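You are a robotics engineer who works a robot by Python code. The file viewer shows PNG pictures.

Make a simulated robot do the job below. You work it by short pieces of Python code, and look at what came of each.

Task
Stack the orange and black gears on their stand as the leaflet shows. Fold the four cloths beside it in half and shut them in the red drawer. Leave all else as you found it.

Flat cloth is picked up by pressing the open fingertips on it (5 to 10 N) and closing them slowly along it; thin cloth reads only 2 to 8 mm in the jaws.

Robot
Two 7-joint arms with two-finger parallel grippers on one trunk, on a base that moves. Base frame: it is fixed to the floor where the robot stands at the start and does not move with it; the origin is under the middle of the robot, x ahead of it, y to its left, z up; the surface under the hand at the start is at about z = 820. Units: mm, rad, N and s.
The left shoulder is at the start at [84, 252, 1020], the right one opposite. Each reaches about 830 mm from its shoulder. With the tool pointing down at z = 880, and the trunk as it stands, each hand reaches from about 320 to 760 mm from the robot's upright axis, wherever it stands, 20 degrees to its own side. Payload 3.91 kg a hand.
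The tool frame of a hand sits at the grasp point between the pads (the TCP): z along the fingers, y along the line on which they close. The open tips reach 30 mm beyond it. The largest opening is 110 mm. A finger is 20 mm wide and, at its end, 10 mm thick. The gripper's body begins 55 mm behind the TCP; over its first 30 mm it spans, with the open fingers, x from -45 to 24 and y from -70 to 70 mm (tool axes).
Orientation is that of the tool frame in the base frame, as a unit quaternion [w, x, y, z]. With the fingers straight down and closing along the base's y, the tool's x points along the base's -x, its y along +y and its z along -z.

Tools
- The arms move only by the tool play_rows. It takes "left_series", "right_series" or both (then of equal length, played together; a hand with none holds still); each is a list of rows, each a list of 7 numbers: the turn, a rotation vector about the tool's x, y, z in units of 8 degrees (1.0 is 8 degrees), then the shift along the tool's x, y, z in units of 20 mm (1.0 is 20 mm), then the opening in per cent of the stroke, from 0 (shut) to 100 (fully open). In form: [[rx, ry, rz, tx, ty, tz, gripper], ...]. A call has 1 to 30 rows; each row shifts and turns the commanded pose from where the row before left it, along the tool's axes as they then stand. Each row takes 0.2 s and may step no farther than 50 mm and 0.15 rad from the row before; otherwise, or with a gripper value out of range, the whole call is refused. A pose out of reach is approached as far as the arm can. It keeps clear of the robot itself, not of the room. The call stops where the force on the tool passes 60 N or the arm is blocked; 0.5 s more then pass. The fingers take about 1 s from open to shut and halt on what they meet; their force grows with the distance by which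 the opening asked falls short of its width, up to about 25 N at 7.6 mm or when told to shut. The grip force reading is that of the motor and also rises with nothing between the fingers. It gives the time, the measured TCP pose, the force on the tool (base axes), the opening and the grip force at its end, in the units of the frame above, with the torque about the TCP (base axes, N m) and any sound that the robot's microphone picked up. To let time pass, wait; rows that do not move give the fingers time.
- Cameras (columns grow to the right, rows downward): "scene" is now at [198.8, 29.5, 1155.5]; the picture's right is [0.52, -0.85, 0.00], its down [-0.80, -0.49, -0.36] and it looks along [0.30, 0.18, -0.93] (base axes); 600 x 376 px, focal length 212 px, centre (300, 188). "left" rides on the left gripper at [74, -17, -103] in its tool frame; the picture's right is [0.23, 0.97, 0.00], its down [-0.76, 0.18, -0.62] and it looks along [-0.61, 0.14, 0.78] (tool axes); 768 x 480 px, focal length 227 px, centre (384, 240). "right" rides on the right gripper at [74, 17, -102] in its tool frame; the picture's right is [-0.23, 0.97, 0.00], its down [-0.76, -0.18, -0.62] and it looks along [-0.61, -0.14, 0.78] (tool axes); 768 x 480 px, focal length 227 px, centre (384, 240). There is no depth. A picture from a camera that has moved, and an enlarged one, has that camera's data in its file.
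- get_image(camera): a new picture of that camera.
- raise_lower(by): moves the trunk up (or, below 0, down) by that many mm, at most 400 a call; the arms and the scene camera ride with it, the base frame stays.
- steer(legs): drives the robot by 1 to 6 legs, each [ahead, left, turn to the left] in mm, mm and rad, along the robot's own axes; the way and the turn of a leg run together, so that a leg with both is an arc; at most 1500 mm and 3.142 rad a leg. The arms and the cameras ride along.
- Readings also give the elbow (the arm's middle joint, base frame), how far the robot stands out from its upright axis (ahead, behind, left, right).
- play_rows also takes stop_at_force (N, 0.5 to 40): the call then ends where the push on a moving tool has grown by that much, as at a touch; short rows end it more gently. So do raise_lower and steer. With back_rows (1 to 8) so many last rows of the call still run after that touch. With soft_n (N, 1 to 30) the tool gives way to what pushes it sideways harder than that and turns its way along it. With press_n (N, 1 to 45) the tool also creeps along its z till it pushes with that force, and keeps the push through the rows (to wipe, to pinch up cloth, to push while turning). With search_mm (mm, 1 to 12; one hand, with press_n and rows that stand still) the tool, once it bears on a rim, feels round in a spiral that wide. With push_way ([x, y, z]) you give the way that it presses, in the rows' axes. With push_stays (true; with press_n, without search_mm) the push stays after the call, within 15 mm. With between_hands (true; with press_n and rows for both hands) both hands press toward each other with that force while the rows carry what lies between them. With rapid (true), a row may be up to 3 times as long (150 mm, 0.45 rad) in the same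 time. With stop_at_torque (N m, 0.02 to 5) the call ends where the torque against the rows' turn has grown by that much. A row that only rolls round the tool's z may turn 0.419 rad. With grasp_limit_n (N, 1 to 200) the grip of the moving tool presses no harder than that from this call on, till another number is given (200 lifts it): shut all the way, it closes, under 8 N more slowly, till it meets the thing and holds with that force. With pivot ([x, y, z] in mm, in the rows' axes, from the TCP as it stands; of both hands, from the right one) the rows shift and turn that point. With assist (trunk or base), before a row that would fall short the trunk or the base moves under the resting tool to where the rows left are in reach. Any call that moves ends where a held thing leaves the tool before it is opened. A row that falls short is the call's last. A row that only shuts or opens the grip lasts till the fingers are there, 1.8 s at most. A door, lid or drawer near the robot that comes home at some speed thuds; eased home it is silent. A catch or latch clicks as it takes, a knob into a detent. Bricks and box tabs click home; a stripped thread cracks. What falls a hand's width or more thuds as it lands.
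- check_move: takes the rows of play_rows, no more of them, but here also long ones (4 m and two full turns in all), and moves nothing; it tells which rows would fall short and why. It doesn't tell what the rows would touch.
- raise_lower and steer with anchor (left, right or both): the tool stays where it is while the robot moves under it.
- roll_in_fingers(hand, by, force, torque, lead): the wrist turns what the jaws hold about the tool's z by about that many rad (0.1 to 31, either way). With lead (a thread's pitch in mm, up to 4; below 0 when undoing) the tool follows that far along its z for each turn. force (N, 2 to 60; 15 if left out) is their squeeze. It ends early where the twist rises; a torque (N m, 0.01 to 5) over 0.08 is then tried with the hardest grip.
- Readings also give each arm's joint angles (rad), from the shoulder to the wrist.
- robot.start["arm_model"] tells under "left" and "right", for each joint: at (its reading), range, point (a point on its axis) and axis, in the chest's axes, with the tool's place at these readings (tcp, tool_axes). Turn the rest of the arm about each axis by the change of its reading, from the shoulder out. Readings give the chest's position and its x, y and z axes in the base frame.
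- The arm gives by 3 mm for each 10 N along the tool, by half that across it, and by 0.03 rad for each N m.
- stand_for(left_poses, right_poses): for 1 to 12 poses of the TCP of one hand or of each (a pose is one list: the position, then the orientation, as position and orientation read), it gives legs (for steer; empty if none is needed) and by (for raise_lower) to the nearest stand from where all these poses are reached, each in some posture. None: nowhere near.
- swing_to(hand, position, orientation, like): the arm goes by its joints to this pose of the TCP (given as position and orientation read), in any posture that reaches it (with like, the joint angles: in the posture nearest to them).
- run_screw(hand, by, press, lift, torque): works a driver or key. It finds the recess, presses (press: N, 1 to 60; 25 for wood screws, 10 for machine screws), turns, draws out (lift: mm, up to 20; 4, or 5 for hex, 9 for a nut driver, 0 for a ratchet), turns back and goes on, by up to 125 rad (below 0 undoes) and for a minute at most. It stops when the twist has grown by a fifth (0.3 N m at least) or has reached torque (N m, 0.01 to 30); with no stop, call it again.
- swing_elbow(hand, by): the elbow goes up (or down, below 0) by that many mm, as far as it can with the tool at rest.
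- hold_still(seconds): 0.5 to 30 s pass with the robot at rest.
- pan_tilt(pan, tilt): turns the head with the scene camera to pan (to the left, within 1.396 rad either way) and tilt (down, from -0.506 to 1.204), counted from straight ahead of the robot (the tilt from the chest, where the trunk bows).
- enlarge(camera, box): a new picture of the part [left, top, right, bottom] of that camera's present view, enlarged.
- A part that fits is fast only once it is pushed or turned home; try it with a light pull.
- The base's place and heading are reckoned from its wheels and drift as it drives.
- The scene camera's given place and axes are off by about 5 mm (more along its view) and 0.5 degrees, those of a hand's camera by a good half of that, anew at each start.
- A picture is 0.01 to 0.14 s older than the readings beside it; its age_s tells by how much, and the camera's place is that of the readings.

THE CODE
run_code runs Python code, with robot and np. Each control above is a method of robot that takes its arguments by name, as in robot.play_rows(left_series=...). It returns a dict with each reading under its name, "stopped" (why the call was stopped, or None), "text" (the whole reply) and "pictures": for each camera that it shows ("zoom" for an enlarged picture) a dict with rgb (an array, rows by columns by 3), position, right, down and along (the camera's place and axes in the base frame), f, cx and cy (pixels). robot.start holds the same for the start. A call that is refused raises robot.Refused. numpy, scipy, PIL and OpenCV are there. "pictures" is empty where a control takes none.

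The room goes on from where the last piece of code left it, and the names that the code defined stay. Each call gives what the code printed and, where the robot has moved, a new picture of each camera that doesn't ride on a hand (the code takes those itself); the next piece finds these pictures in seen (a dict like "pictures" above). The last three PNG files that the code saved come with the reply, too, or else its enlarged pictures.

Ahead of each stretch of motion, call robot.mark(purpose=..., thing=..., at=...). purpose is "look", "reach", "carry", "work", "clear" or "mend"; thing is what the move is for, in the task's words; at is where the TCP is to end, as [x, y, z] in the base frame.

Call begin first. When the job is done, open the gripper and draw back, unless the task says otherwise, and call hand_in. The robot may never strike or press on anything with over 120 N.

Request:
begin()

```text
The code runs in /workdir/runs/start0.
clock: 0.0
left_position: [418.0, 277.3, 892.1]
left_orientation: [-0.002, -0.004, 1.0, 0.002]
left_force: [0.0, 0.0, 0.0]
left_torque: [0.0, 0.0, 0.0]
left_opening: 110.0
left_grasp_force: 0.1
left_joint angles: [0.077, 2.346, 0.503, 2.211, 2.042, -1.079, 0.923]
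left_elbow: [229.0, 480.1, 1216.7]
right_position: [429.8, -50.3, 872.8]
right_orientation: [-0.003, -0.002, 1.0, -0.002]
right_force: [0.0, 0.0, 0.0]
right_torque: [0.0, 0.0, 0.0]
right_opening: 110.0
right_grasp_force: 0.1
right_joint angles: [1.997, 0.361, -1.244, 1.97, -1.62, 1.878, -1.569]
right_elbow: [402.0, -343.1, 972.0]
trunk travel left (down, up): [-280.0, 234.0]
robot x, y, heading: [-2.5, -0.5, 0.002]
stands out: [480.0, 320.0, 560.0, 410.0]
chest position: [67.5, 0.1, 1031.6]
chest axes: [[0.8227, 0.0, -0.5685], [0.0, 1.0, 0.0], [0.5685, 0.0, 0.8227]]
head pan, tilt: [0.548, 1.208]
at 0 s; pictures: scene
```

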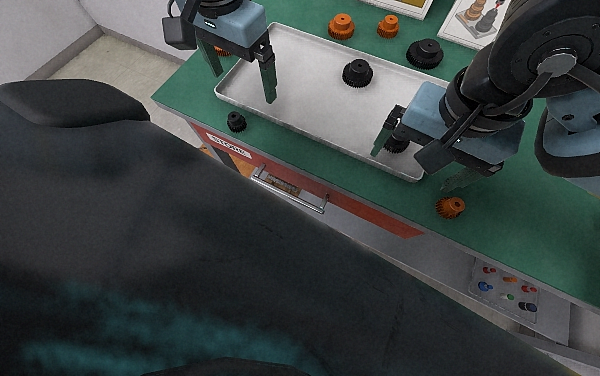

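```python
from PIL import Image
import json
print(robot.start.keys())
print(robot.start['arm_model'])
def save(p,name,scale=1):
    im=Image.fromarray(p['rgb'])
    if scale!=1: im=im.resize((int(im.width*scale),int(im.height*scale)),Image.LANCZOS)
    im.save(name)
for c in ['left','right']:
    r=robot.get_image(camera=c)
    p=r['pictures'][c]
    save(p,c+'.png',1.5)
    print({k:v for k,v in p.items() if k!='rgb'})
r=robot.get_image(camera='scene'); p=r['pictures']['scene']; save(p,'scene.png',2)
print({k:v for k,v in p.items() if k!='rgb'})
print(r.keys())
```

```text
dict_keys(['stopped', 'text', 'clock', 'left_position', 'left_orientation', 'left_force', 'left_torque', 'left_opening', 'left_grasp_force', 'left_joint angles', 'left_elbow', 'right_position', 'right_orientation', 'right_force', 'right_torque', 'right_opening', 'right_grasp_force', 'right_joint angles', 'right_elbow', 'trunk travel left (down, up)', 'robot x, y, heading', 'stands out', 'chest position', 'chest axes', 'head pan, tilt', 'pictures', 'arm_model'])
{'left': {'at': [0.0761, 2.3452, 0.50248, 2.21098, 2.04238, -1.07879, 0.9238], 'range': [[-1.15192, 2.96706], [-0.40143, 2.56563], [-2.56563, 2.56563], [0.03491, 2.51327], [-2.86234, 2.86234], [-2.00713, 2.00713], [-3.00197, 3.00197]], 'point': [[20.0, 182.0, 0.0], [20.0, 252.0, 0.0], [14.7, 323.4, 69.6], [27.8, 479.8, 244.3], [111.6, 422.4, 259.8], [260.3, 276.8, 241.5], [291.3, 277.0, 196.1]], 'axis': [[0.0, -1.0, 0.0], [0.9971, 0.0, 0.0759], [0.0531, -0.7149, -0.6972], [0.5278, 0.6128, -0.5881], [-0.7115, 0.6971, 0.0878], [-0.653, -0.6099, -0.4491], [-0.5649, -0.0029, 0.8252]], 'slides': [False, False, False, False, False, False, False], 'tcp': [367.6, 277.4, 84.7], 'tool_axes': [[-0.8251, -0.0089, -0.5649], [-0.009, 1.0, -0.0026], [0.5649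, 0.0029, -0.8252]]}, 'right': {'at': [1.99613, 0.36216, -1.24459, 1.97117, -1.62054, 1.87867, -1.56975], 'range': [[-1.15192, 2.96706], [-0.40143, 2.56563], [-2.56563, 2.56563], [0.03491, 2.51327], [-2.86234, 2.86234], [-2.00713, 2.00713], [-3.00197, 3.00197]], 'point': [[20.0, -182.0, 0.0], [20.0, -252.0, 0.0], [105.1, -287.4, 38.5], [308.7, -343.3, 141.3], [317.3, -249.0, 181.2], [281.4, -49.7, 232.5], [312.3, -49.9, 187.1]], 'axis': [[0.0, -1.0, 0.0], [0.4126, 0.0, -0.9109], [0.8519, -0.3542, 0.3858], [-0.4942, -0.2996, 0.8161], [-0.1722, 0.9539, 0.2459], [-0.8265, -0.0041, -0.5629], [0.5629, -0.0031, -0.8265]], 'slides': [False, False, False, False, False, False, False], 'tcp': [388.3, -50.3, 75.5], 'tool_axes': [[-0.8265, -0.003, -0.5629], [-0.0008, 1.0, -0.0042], [0.5629, -0.0031, -0.8265]]}}
{'position': array([344.8, 259.3, 994.2]), 'right': array([-0.2359,  0.9718,  0.0042]), 'down': array([0.7625, 0.1823, 0.6207]), 'along': array([ 0.6024,  0.1496, -0.7839]), 'f': 227.4, 'cx': 384.0, 'cy': 240.0, 'age_s': 0.086}
{'position': array([355.9, -33.7, 975.8]), 'right': array([ 0.2242,  0.9745, -0.0038]), 'down': array([ 0.7661, -0.1738,  0.6187]), 'along': array([ 0.6023, -0.1416, -0.7856]), 'f': 227.4, 'cx': 384.0, 'cy': 240.0, 'age_s': 0.108}
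{'position': array([ 198.8,   29.5, 1155.5]), 'right': array([ 0.5209, -0.8536,  0.    ]), 'down': array([-0.798 , -0.4869, -0.3551]), 'along': array([ 0.3031,  0.1849, -0.9348]), 'f': 212.0, 'cx': 300.0, 'cy': 188.0, 'age_s': 0.089}
dict_keys(['stopped', 'text', 'taken', 'pictures'])
at 0 s; pictures: left.png, right.png, scene.png
```

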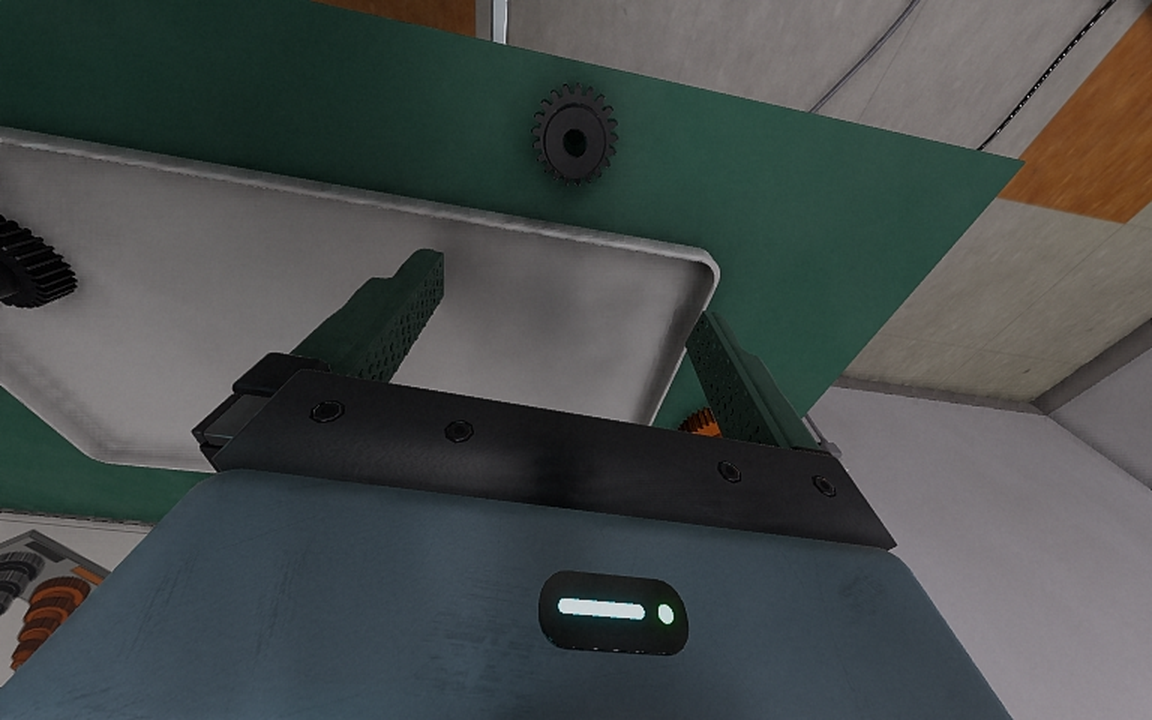

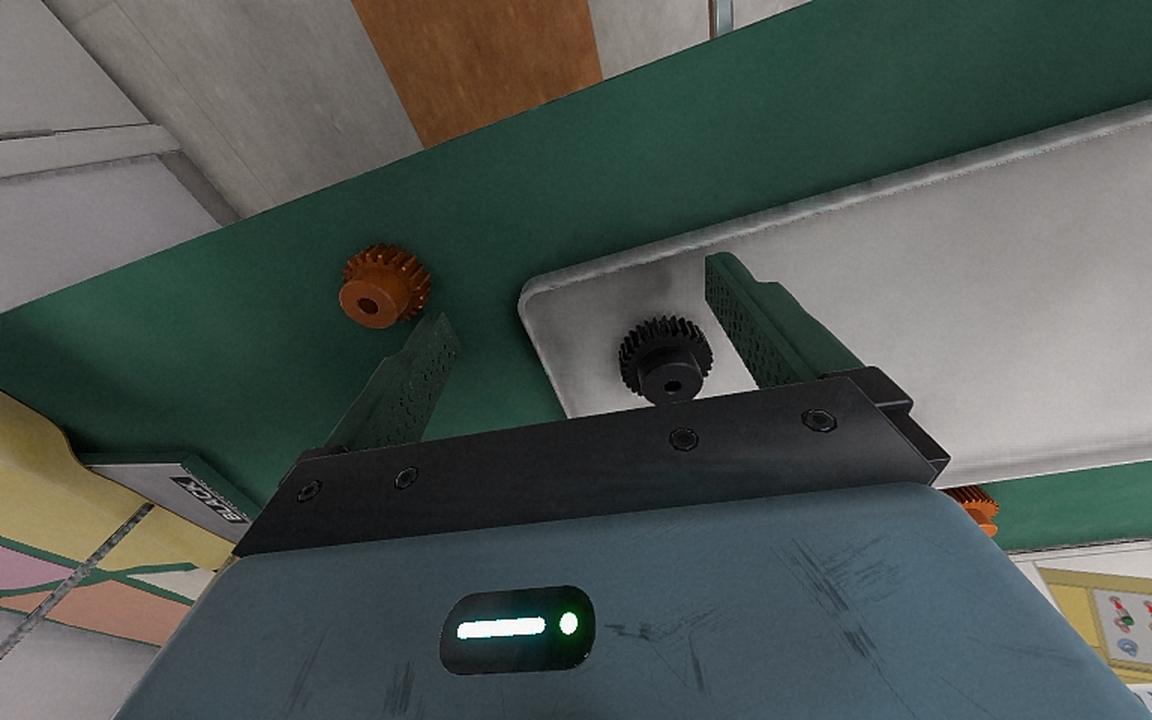

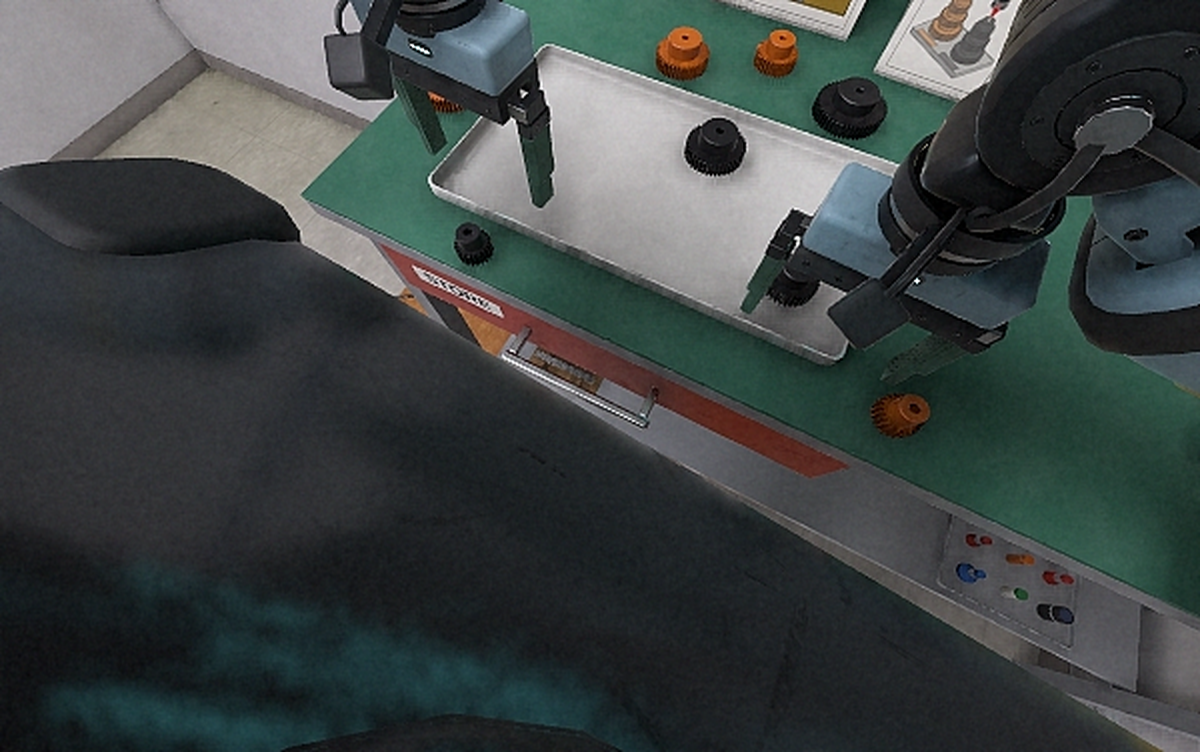

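```python
robot.mark(purpose="look", thing="gear stand, leaflet and cloths", at=[429.8,-50.3,872.8])
r=robot.pan_tilt(pan=-0.15, tilt=0.7)
print(r['text'])
p=robot.get_image(camera='scene')['pictures']['scene']; save(p,'scene.png',2)
print({k:v for k,v in p.items() if k!='rgb'})
```

```text
clock: 1.5
left_position: [418.0, 277.3, 892.1]
left_orientation: [-0.002, -0.004, 1.0, 0.002]
left_force: [-0.1, -0.1, -0.1]
left_torque: [0.01, -0.02, 0.01]
left_opening: 110.0
left_grasp_force: 0.0
left_joint angles: [0.077, 2.346, 0.503, 2.211, 2.042, -1.079, 0.923]
left_elbow: [229.0, 480.1, 1216.7]
right_position: [429.8, -50.3, 872.8]
right_orientation: [-0.003, -0.002, 1.0, -0.002]
right_force: [0.0, -0.2, -0.1]
right_torque: [0.02, -0.01, 0.0]
right_opening: 110.0
right_grasp_force: 0.0
right_joint angles: [1.997, 0.361, -1.244, 1.97, -1.62, 1.878, -1.569]
right_elbow: [402.0, -343.1, 972.0]
trunk travel left (down, up): [-280.0, 234.0]
robot x, y, heading: [-2.5, -0.5, 0.002]
stands out: [480.0, 320.0, 560.0, 410.0]
chest position: [67.5, 0.1, 1031.6]
chest axes: [[0.8227, 0.0, -0.5685], [0.0, 1.0, 0.0], [0.5685, 0.0, 0.8227]]
head pan, tilt: [-0.148, 0.702]
{'position': array([ 237.1,  -13. , 1192.9]), 'right': array([-0.1483, -0.9889,  0.    ]), 'down': array([-0.6378,  0.0956, -0.7642]), 'along': array([ 0.7558, -0.1133, -0.6449]), 'f': 212.0, 'cx': 300.0, 'cy': 188.0, 'age_s': 0.098}
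at 1 s; pictures: scene, scene.png
```

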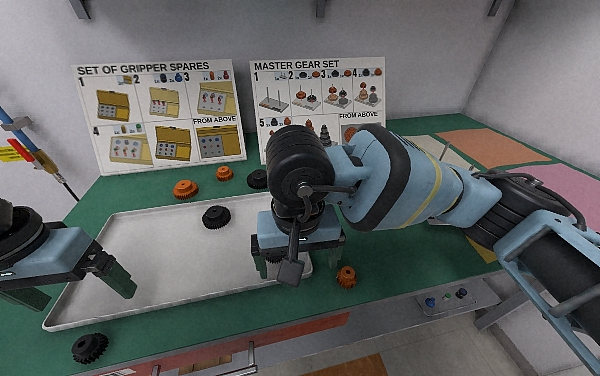

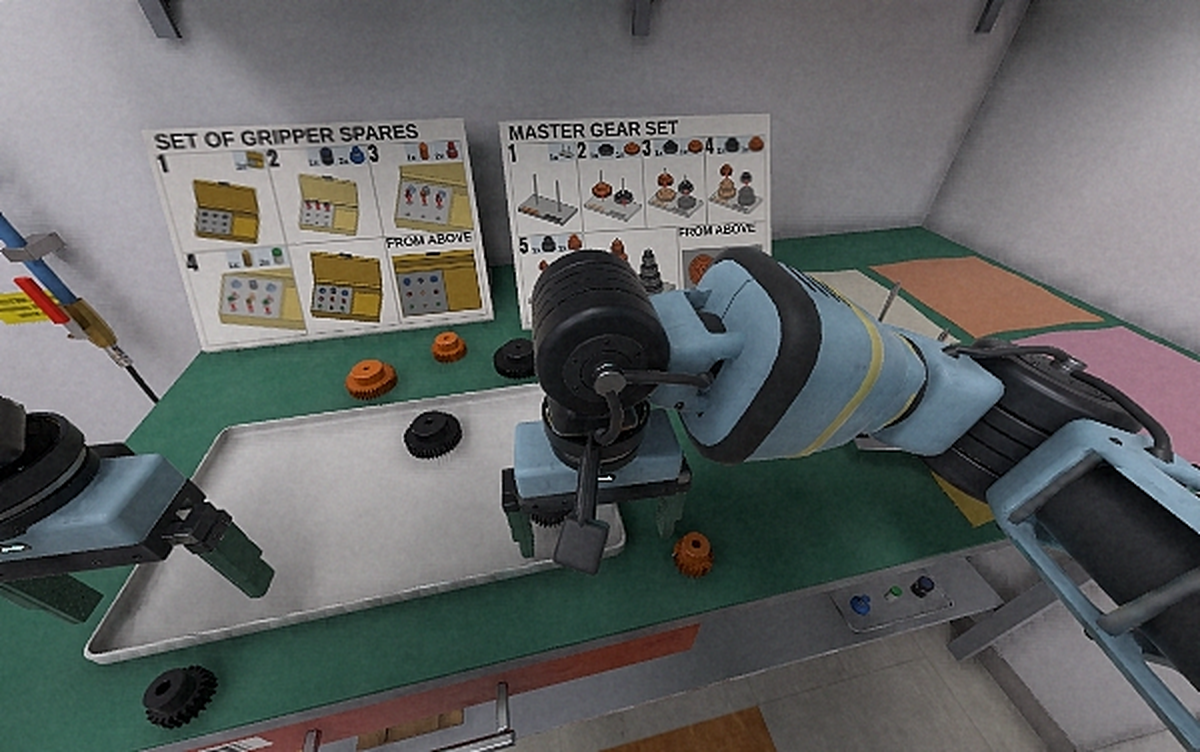

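```python
r=robot.enlarge(camera='scene', box=[245,50,395,144]); p=r['pictures']['zoom']; print(p['rgb'].shape,{k:v for k,v in p.items() if k!='rgb'}); save(p,'z1.png',2)
r=robot.enlarge(camera='scene', box=[315,60,395,110]); p=r['pictures']['zoom'];  save(p,'z2.png',2)
r=robot.enlarge(camera='scene', box=[250,60,340,116]); p=r['pictures']['zoom'];  save(p,'z3.png',2)
```

```text
(376, 600, 3) {'position': array([ 237.1,  -13. , 1192.9]), 'right': array([-0.1483, -0.9889,  0.    ]), 'down': array([-0.6378,  0.0956, -0.7642]), 'along': array([ 0.7558, -0.1133, -0.6449]), 'f': 847.9, 'cx': 220.0, 'cy': 552.0, 'age_s': 0.098}
at 1 s; pictures: z1.png, z2.png, z3.png
```

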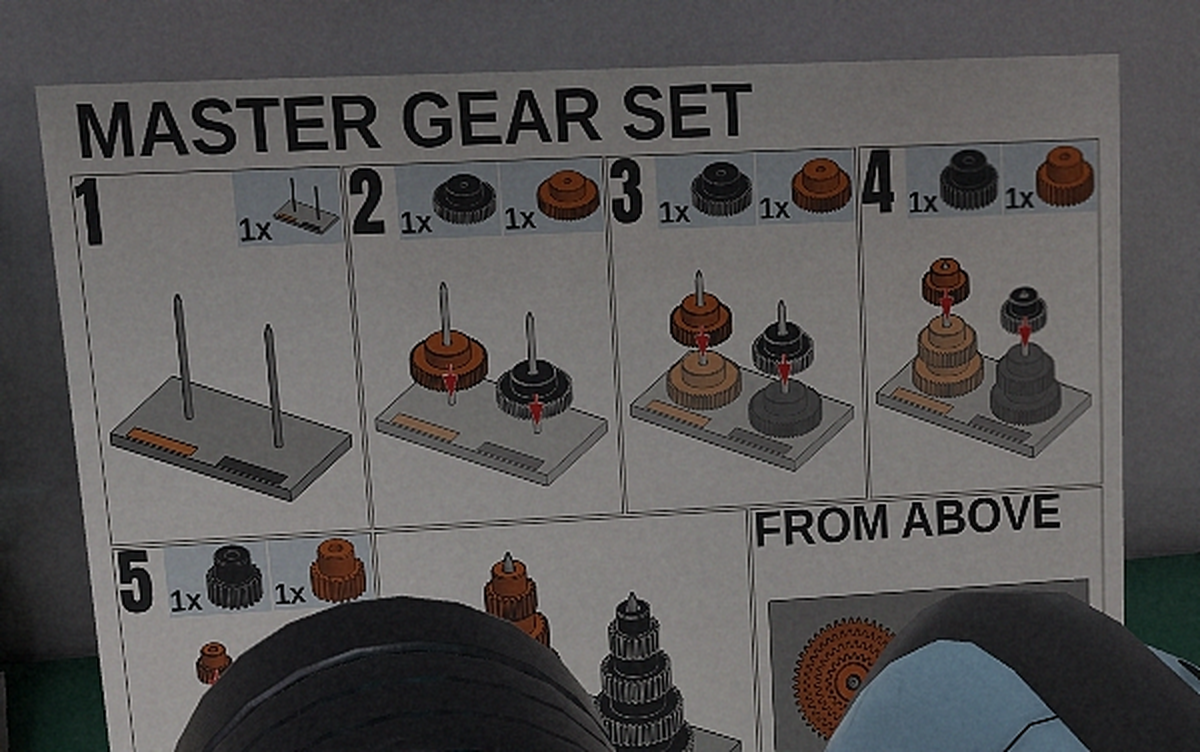

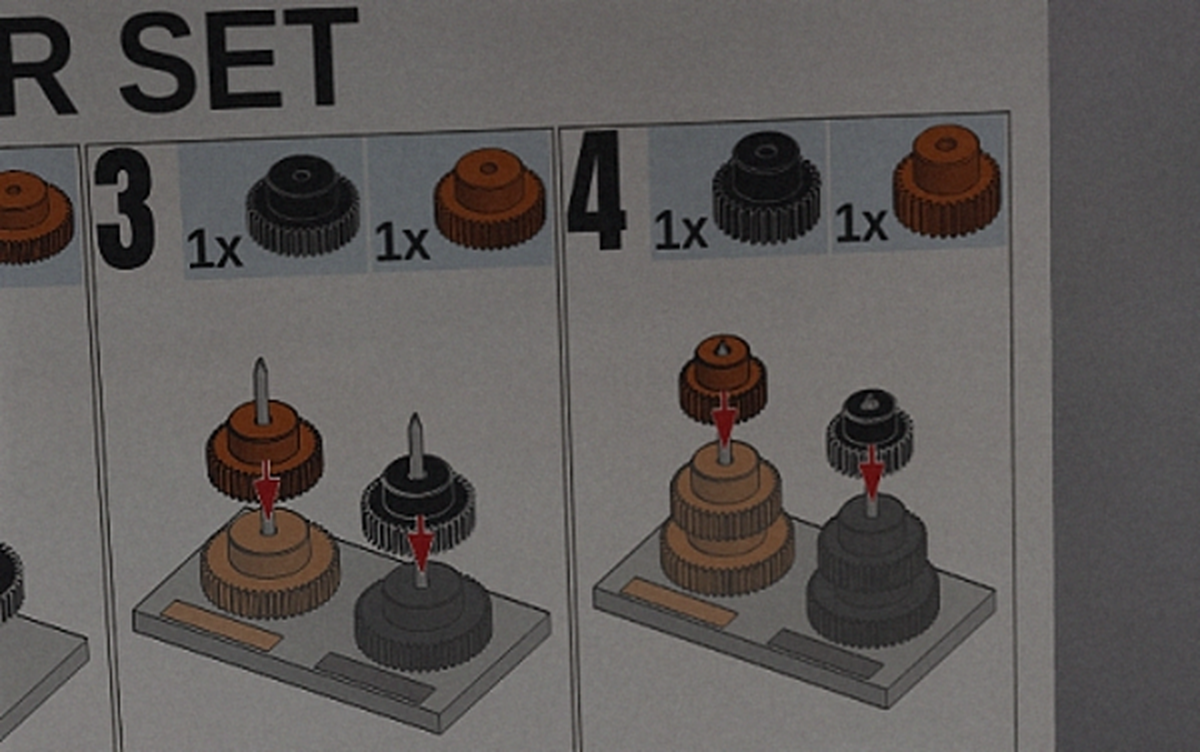

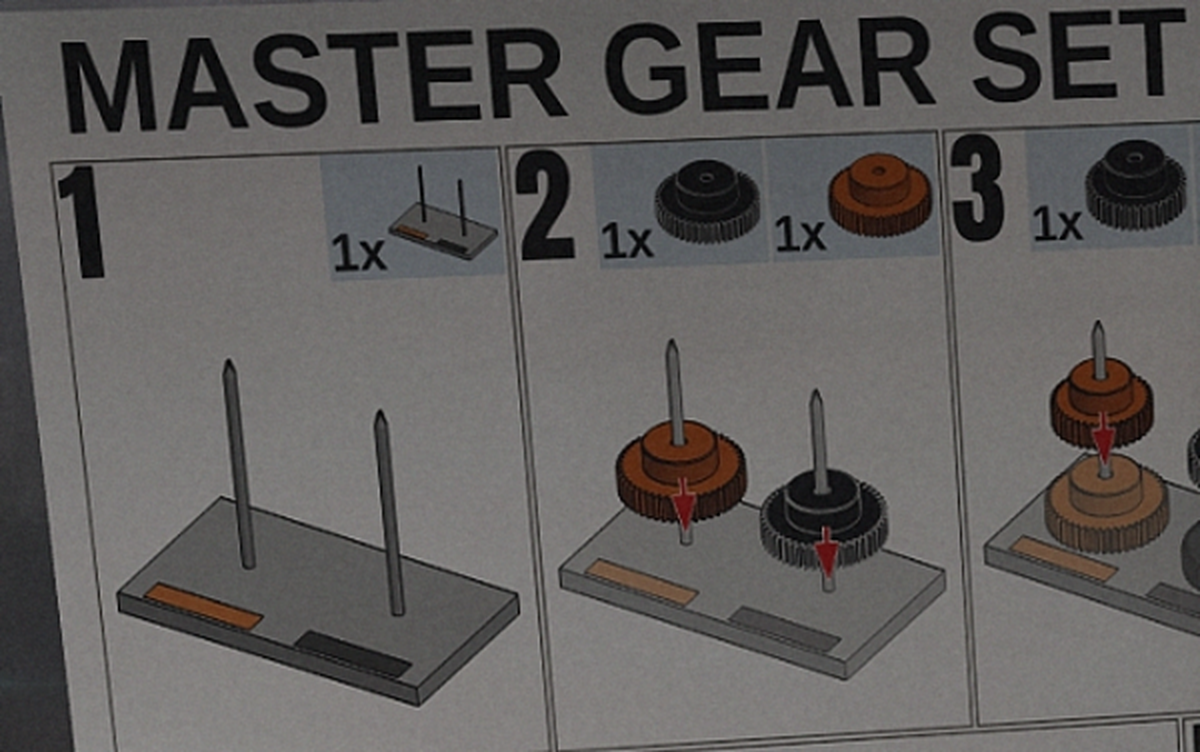

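```python
from scipy.spatial.transform import Rotation as Rot
def ray(p,u,v):
    d=np.array(p['along'])+np.array(p['right'])*(u-p['cx'])/p['f']+np.array(p['down'])*(v-p['cy'])/p['f']
    return np.array(p['position'],float),d/np.linalg.norm(d)
def bp(p,u,v,z):
    o,d=ray(p,u,v); return o+d*(z-o[2])/d[2]
def proj(p,X):
    X=np.asarray(X,float)-np.array(p['position'])
    a=X@np.array(p['along'])
    return np.stack([p['cx']+p['f']*(X@np.array(p['right']))/a, p['cy']+p['f']*(X@np.array(p['down']))/a],-1)
def zoom(cam,box,name=None,scale=2):
    p=robot.enlarge(camera=cam, box=box)['pictures']['zoom']
    if name: save(p,name,scale)
    return p
S1=robot.get_image(camera='scene')['pictures']['scene']
S0=robot.start['pictures']['scene']
za=zoom('scene',[160,155,280,240],'z1.png')
zb=zoom('scene',[390,100,600,280],'z2.png')
zc=zoom('scene',[0,270,300,376],'z3.png')
np.set_printoptions(precision=1,suppress=True)
for n,(u,v) in dict(o2=(185,190),o3=(224,175),b2=(216,219),b1=(257,181),o4=(347,280),b4=(91,347),tl=(101,176),tr=(461,114),near1=(502,271),near2=(100,372)).items():
    print(n,bp(S1,u,v,825))
```

```text
o2 [705.5 226.2 825. ]
o3 [758.8 131.8 825. ]
b2 [587.8 129.2 825. ]
b1 [716.2  36.9 825. ]
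o4 [ 405.2 -122.7  825. ]
b4 [365.1 268.9 825. ]
tl [806.5 482.  825. ]
tr [1079.4 -886.3  825. ]
near1 [ 379.3 -409.8  825. ]
near2 [333.3 240.8 825. ]
at 1 s; pictures: z1.png, z2.png, z3.png
```

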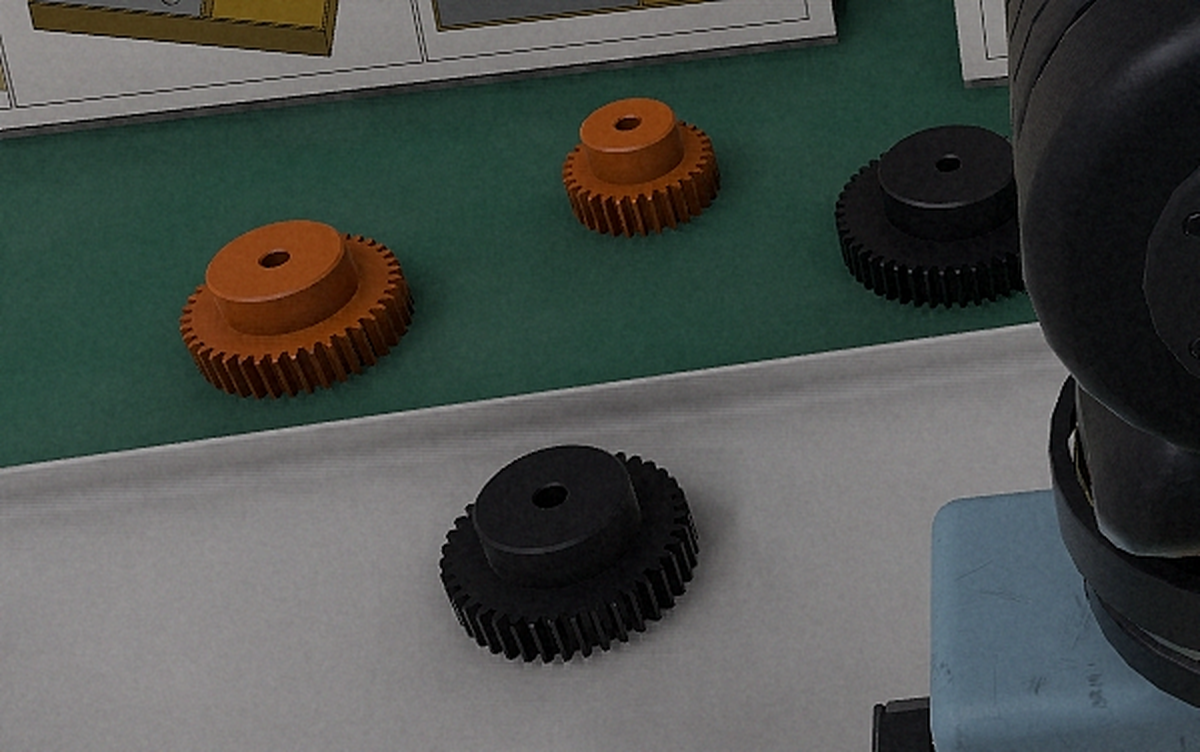

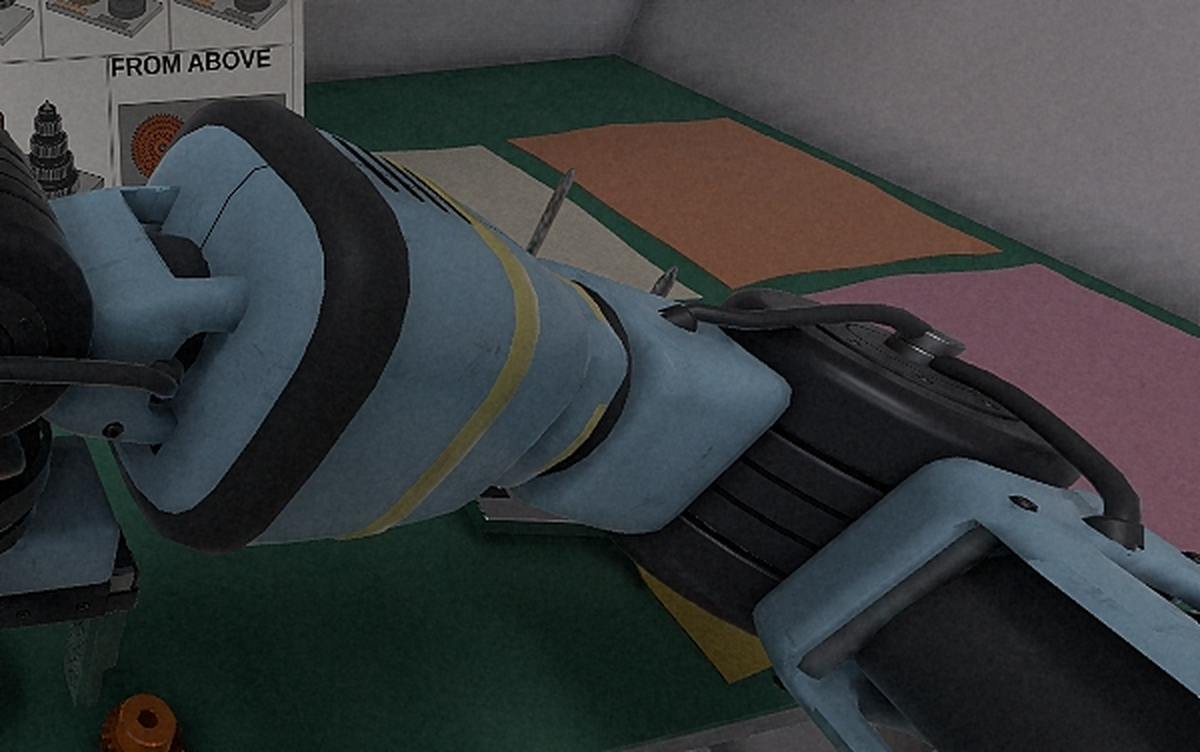

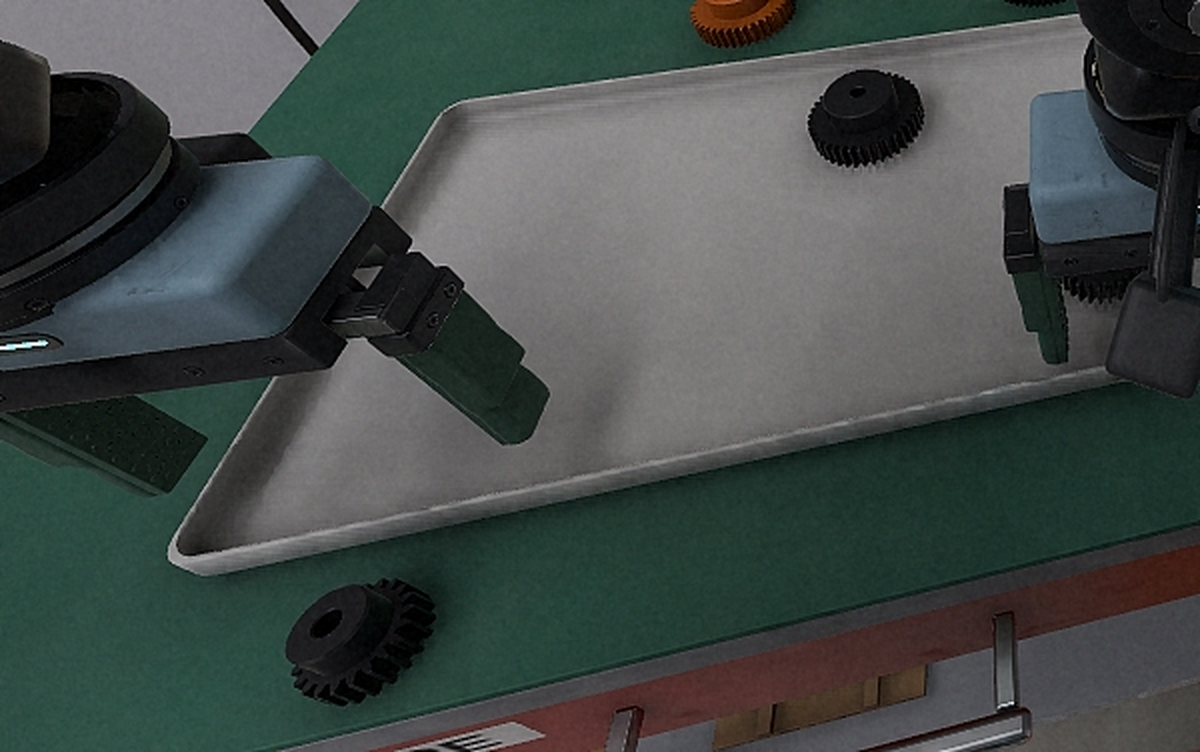

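```python
from scipy.optimize import least_squares
AM=robot.start['arm_model']
state={}
def upd(r):
    for k,v in r.items():
        if k not in('text','pictures','arm_model'): state[k]=v
    return r
upd(robot.start)
def chest():
    return np.array(state['chest position'],float), np.array(state['chest axes'],float).T
def fk(h,q,ch=None):
    m=AM[h]; R=np.eye(3); t=np.zeros(3); pts=[]
    for i in range(7):
        p=np.array(m['point'][i]); a=np.array(m['axis'][i]); a=a/np.linalg.norm(a)
        pts.append(R@p+t)
        Ri=Rot.from_rotvec(a*(q[i]-m['at'][i])).as_matrix()
        t=R@(p-Ri@p)+t; R=R@Ri
    P=R@np.array(m['tcp'])+t; A=R@np.array(m['tool_axes']).T
    c,C=ch if ch is not None else chest()
    return c+C@P, C@A, np.array([c+C@x for x in pts])
def q2R(q): return Rot.from_quat([q[1],q[2],q[3],q[0]]).as_matrix()
def R2q(R):
    x=Rot.from_matrix(R).as_quat(); return [float(x[3]),float(x[0]),float(x[1]),float(x[2])]
def pose(h): return np.array(state[h+'_position'],float), q2R(state[h+'_orientation'])
for h in['left','right']:
    P,A,pts=fk(h,state[h+'_joint angles']); print(P,A.round(2),pts)
def ik(h,P,R,q0,ch=None,elbow=None,w=0.02):
    rg=np.array(AM[h]['range']); q0=np.clip(np.array(q0,float),rg[:,0]+0.03,rg[:,1]-0.03)
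    def f(q):
        p,A,pts=fk(h,q,ch)
        e=[p-P,200*Rot.from_matrix(A@R.T).as_rotvec(),w*10*(q-q0)]
        if elbow is not None: e.append(0.01*(pts[3]-elbow))
        return np.concatenate(e)
    s=least_squares(f,q0,bounds=(rg[:,0]+0.02,rg[:,1]-0.02))
    p,A,pts=fk(h,s.x,ch)
    return s.x,np.linalg.norm(p-P)+200*np.linalg.norm(Rot.from_matrix(A@R.T).as_rotvec()),pts
def zb2(p,u,v,z,s=2): return bp(p,u/s,v/s,z)
for z in (940,960,980): print(z,zb2(zb,572,170,z),zb2(zb,676,268,z))
print('stand corner',zb2(zb,483,520,830))
for n,uv in dict(or1=(508,139),or2=(727,117),or3=(1002,250),or4=(733,289),pk=(1042,264),be=(482,146),ye=(730,684),ye2=(637,566)).items(): print(n,zb2(zb,*uv,821))
RC=robot.get_image(camera='right')['pictures']['right']; LC=robot.get_image(camera='left')['pictures']['left']
for uv in [(76,454),(185,463),(250,522)]: print(bp(RC,uv[0]/1.5,uv[1]/1.5,830))
print('o1',bp(S0,222,48,830))
zoom('right',[0,240,200,440],'z1.png')
```

```text
[418.3 277.4 892.7] [[-1. -0. -0.]
 [-0.  1.  0.]
 [ 0.  0. -1.]] [[  84.   182.1 1020.2]
 [  84.   252.1 1020.2]
 [ 119.1  323.4 1080.6]
 [ 229.2  479.7 1217.1]
 [ 306.9  422.3 1182.3]
 [ 418.9  276.6 1082.7]
 [ 418.6  276.9 1027.8]]
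[430.  -49.6 873.5] [[-1. -0. -0.]
 [-0.  1. -0.]
 [ 0. -0. -1.]] [[  84.  -181.9 1020.2]
 [  84.  -251.9 1020.2]
 [ 175.9 -287.2 1003.6]
 [ 401.9 -342.8  972.6]
 [ 431.7 -248.6 1000.6]
 [ 431.3  -49.3 1063.4]
 [ 430.9  -49.4 1008.5]]
940 [ 660.1 -457.1  940. ] [ 556.3 -437.6  940. ]
960 [ 626.6 -422.   960. ] [ 531.  -404.1  960. ]
980 [ 593.2 -386.8  980. ] [ 505.8 -370.5  980. ]
stand corner [ 497.1 -338.2  830. ]
or1 [ 923.7 -648.5  821. ]
or2 [ 936.  -890.8  821. ]
or3 [ 691.4 -905.8  821. ]
or4 [ 675.8 -657.4  821. ]
pk [ 670.2 -915.2  821. ]
be [ 914.  -615.6  821. ]
ye [ 397.8 -399.5  821. ]
ye2 [ 463.7 -406.2  821. ]
[ 471.9 -420.7  830. ]
[ 497.3 -355.3  830. ]
[ 580.5 -378.8  830. ]
o1 [495.5 410.9 830. ]
at 1 s; pictures: z1.png
```

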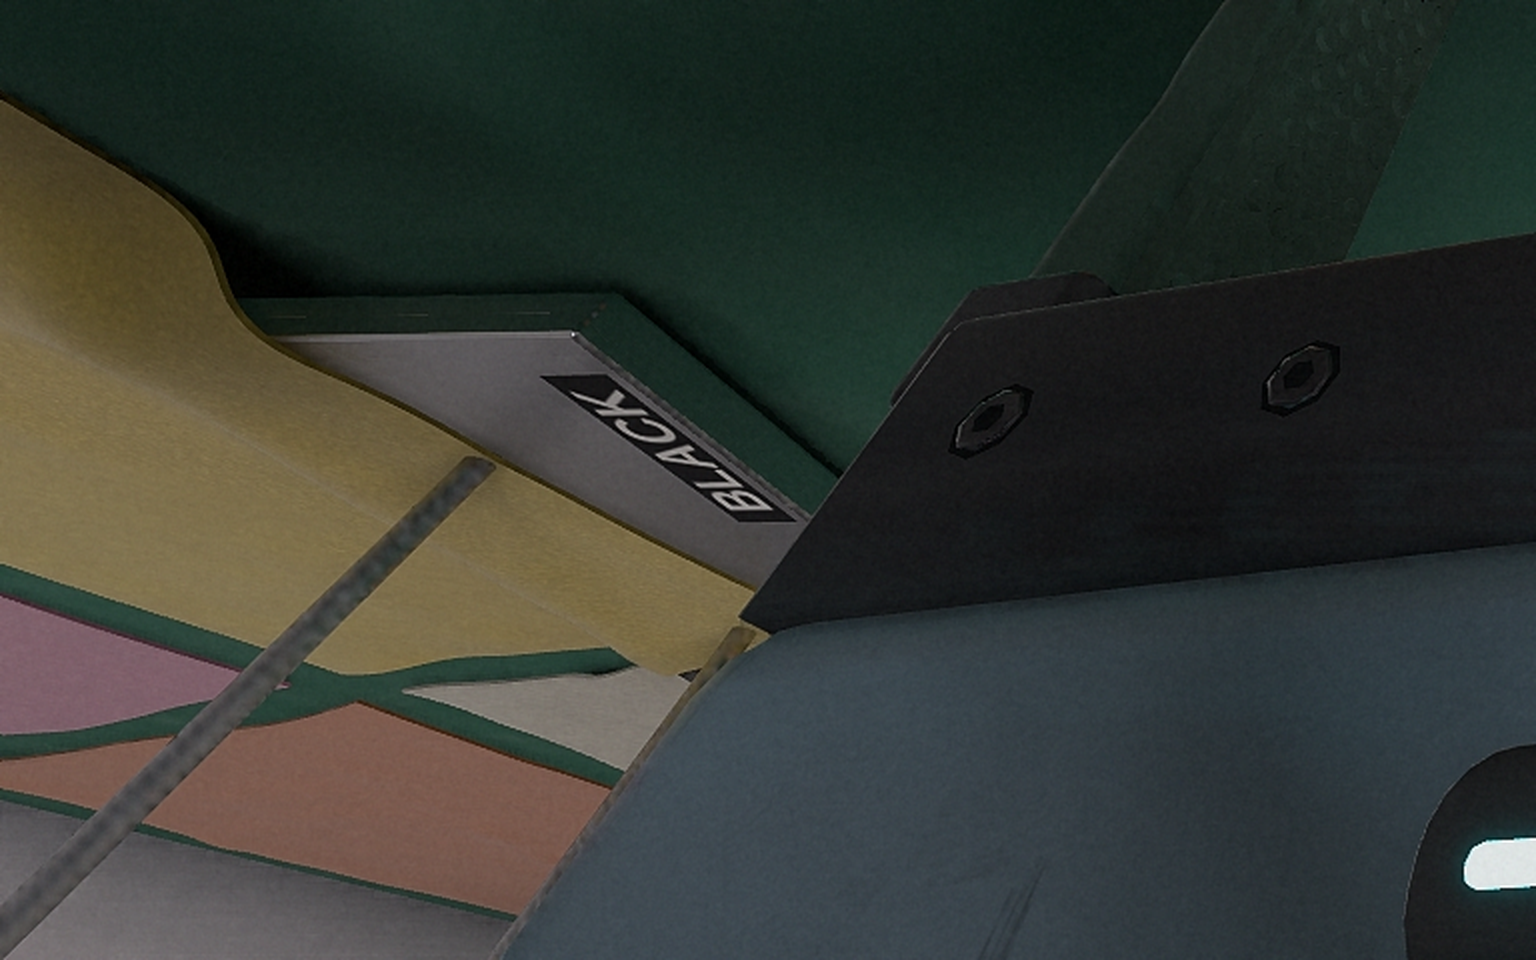

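```python
from scipy.spatial.transform import Slerp
from scipy.ndimage import uniform_filter1d
DOWN=np.array([[-1,0,0],[0,1,0],[0,0,-1.]])
def Rz(d): return Rot.from_euler('z',d,degrees=True).as_matrix()
def Ry(d): return Rot.from_euler('y',d,degrees=True).as_matrix()
def Rx(d): return Rot.from_euler('x',d,degrees=True).as_matrix()
grip={'left':100.,'right':100.}
def W(P=None,R=None,g=None,v=180,t=None): return dict(P=None if P is None else np.array(P,float),R=R,g=g,v=v,t=t)
def plan(ways,smooth=0.4,wmax=0.62,start=None):
    """ways: {hand:[W,...]} of equal length -> {hand:[(P,R,g)]} every 0.2 s"""
    hs=list(ways); n=len(ways[hs[0]]); K={}
    for h in hs:
        P,R=pose(h) if not(start and h in start) else start[h]; g=grip[h]; K[h]=[(P,R,g)]
        for w in ways[h]:
            P=P if w['P'] is None else w['P']; R=R if w['R'] is None else w['R']; g=g if w['g'] is None else w['g']
            K[h].append((P,R,g))
    T=[0]
    for i in range(n):
        d=0.02
        for h in hs:
            a,b=K[h][i],K[h][i+1]; w=ways[h][i]
            d=max(d,np.linalg.norm(b[0]-a[0])/w['v'],np.linalg.norm(Rot.from_matrix(a[1].T@b[1]).as_rotvec())/wmax,w['t'] or 0)
        T.append(T[-1]+d)
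    T=np.array(T); N=max(1,int(np.ceil((T[-1]+smooth)/0.2-1e-6))); T*=(N*0.2-smooth)/T[-1]
    dt=0.01; ts=np.arange(-100,N*20+101)*dt; tc=np.clip(ts-smooth/2,0,T[-1]); out={}
    for h in hs:
        Ps=np.array([k[0] for k in K[h]]); 
        X=np.stack([np.interp(tc,T,Ps[:,j]) for j in range(3)],1)
        Q=Slerp(T,Rot.from_matrix([k[1] for k in K[h]]))(tc).as_quat()
        for i in range(1,len(Q)):
            if Q[i]@Q[i-1]<0: Q[i]*=-1
        G=np.interp(tc,T,[k[2] for k in K[h]])
        m=max(1,int(smooth/dt))|1
        X=uniform_filter1d(X,m,axis=0,mode='nearest'); Q=uniform_filter1d(Q,m,axis=0,mode='nearest')
        seq=[(X[100+20*i],Rot.from_quat(Q[100+20*i]).as_matrix(),G[100+20*i]) for i in range(N+1)]
        seq[0]=K[h][0]; seq[-1]=K[h][-1]; out[h]=seq
    return out
def torows(seq):
    rows=[]
    for a,b in zip(seq[:-1],seq[1:]):
        rv=Rot.from_matrix(a[1].T@b[1]).as_rotvec()/np.radians(8); sh=a[1].T@(b[0]-a[0])/20
        rows.append([float(round(x,4)) for x in (*rv,*sh)]+[float(round(np.clip(b[2],0,100),1))])
    return rows
def brief(r=None):
    s=state
    for h in('left','right'):
        print(h,np.array(s[h+'_position']),'F',np.array(s[h+'_force']),'open',s[h+'_opening'],'gf',s[h+'_grasp_force'],'elb',np.array(s[h+'_elbow']),'q',[round(x,2) for x in s[h+'_joint angles']])
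    print('base',s['robot x, y, heading'],'chest',s['chest position'],'t',s['clock'],'stopped',s.get('stopped'))
    if r is not None:
        for l in r['text'].split('\n'):
            if l.split(':')[0] not in KNOWN: print('  >',l)
KNOWN=set(robot.start.keys())
def check(pl):
    rows={h+'_series':torows(s) for h,s in pl.items()}
    n=len(next(iter(rows.values())))
    if n>30:
        k=int(np.ceil(n/30)); rows={h+'_series':torows(s[:-1:k]+[s[-1]]) for h,s in pl.items()}
    r=robot.check_move(**rows); print(n,'rows;',r['text']); return r
def play(pl,quiet=False,**kw):
    rows={h:torows(s) for h,s in pl.items()}; n=len(next(iter(rows.values())))
    nch=int(np.ceil(n/30)); cuts=np.linspace(0,n,nch+1).round().astype(int)
    for a,b in zip(cuts[:-1],cuts[1:]):
        r=upd(robot.play_rows(**{h+'_series':x[a:b] for h,x in rows.items()},**kw))
        for h in rows: grip[h]=rows[h][b-1][6]
        if r['stopped']: break
    if not quiet: brief(r)
    return r
pl=plan({'right':[W([420,-70,970],DOWN),W([385,-200,1000]),W([370,-400,1000])]})
r=check(pl); print(r.keys())
```

```text
15 rows; every row is in reach
dict_keys(['stopped', 'text', 'every row is in reach', 'pictures'])
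at 1 s; pictures: scene
```

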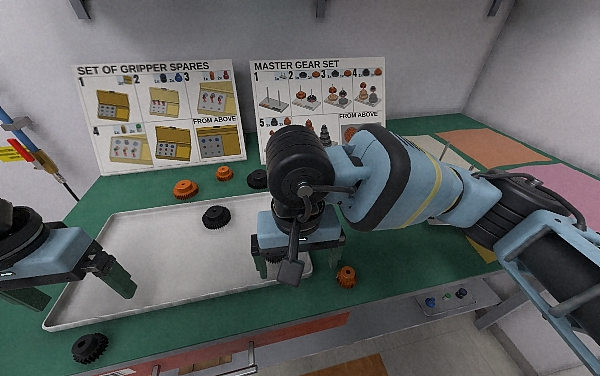

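```python
robot.mark(purpose="reach", thing="yellow cloth lying over the gear stand", at=[370,-400,1000])
r=play(pl)
print(r['pictures'].keys())
S2=robot.get_image(camera='scene')['pictures']['scene']
zb=zoom('scene',[370,100,600,280],'z1.png')
zoom('scene',[245,90,395,184],'z2.png')
RC=robot.get_image(camera='right')['pictures']['right']; save(RC,'right.png',1.5)
```

```text
left [418.  277.3 892.2] F [-0.3 -0.2 -0.1] open 110.0 gf 0.0 elb [ 229.   480.1 1216.7] q [0.08, 2.35, 0.5, 2.21, 2.04, -1.08, 0.92]
right [ 369.3 -400.7  999.5] F [-0.2 -0.1 -0.4] open 110.0 gf 0.1 elb [ 159.1 -576.  1048. ] q [2.42, 1.42, -1.25, 2.13, -1.22, 2.01, -2.35]
base [-2.5, -0.5, 0.002] chest [67.5, 0.1, 1031.8] t 4.8 stopped None
  > right joints allow a turn about the tool's z of: [5.236, -0.524]
dict_keys([])
at 5 s; pictures: scene, z1.png, z2.png, right.png
```

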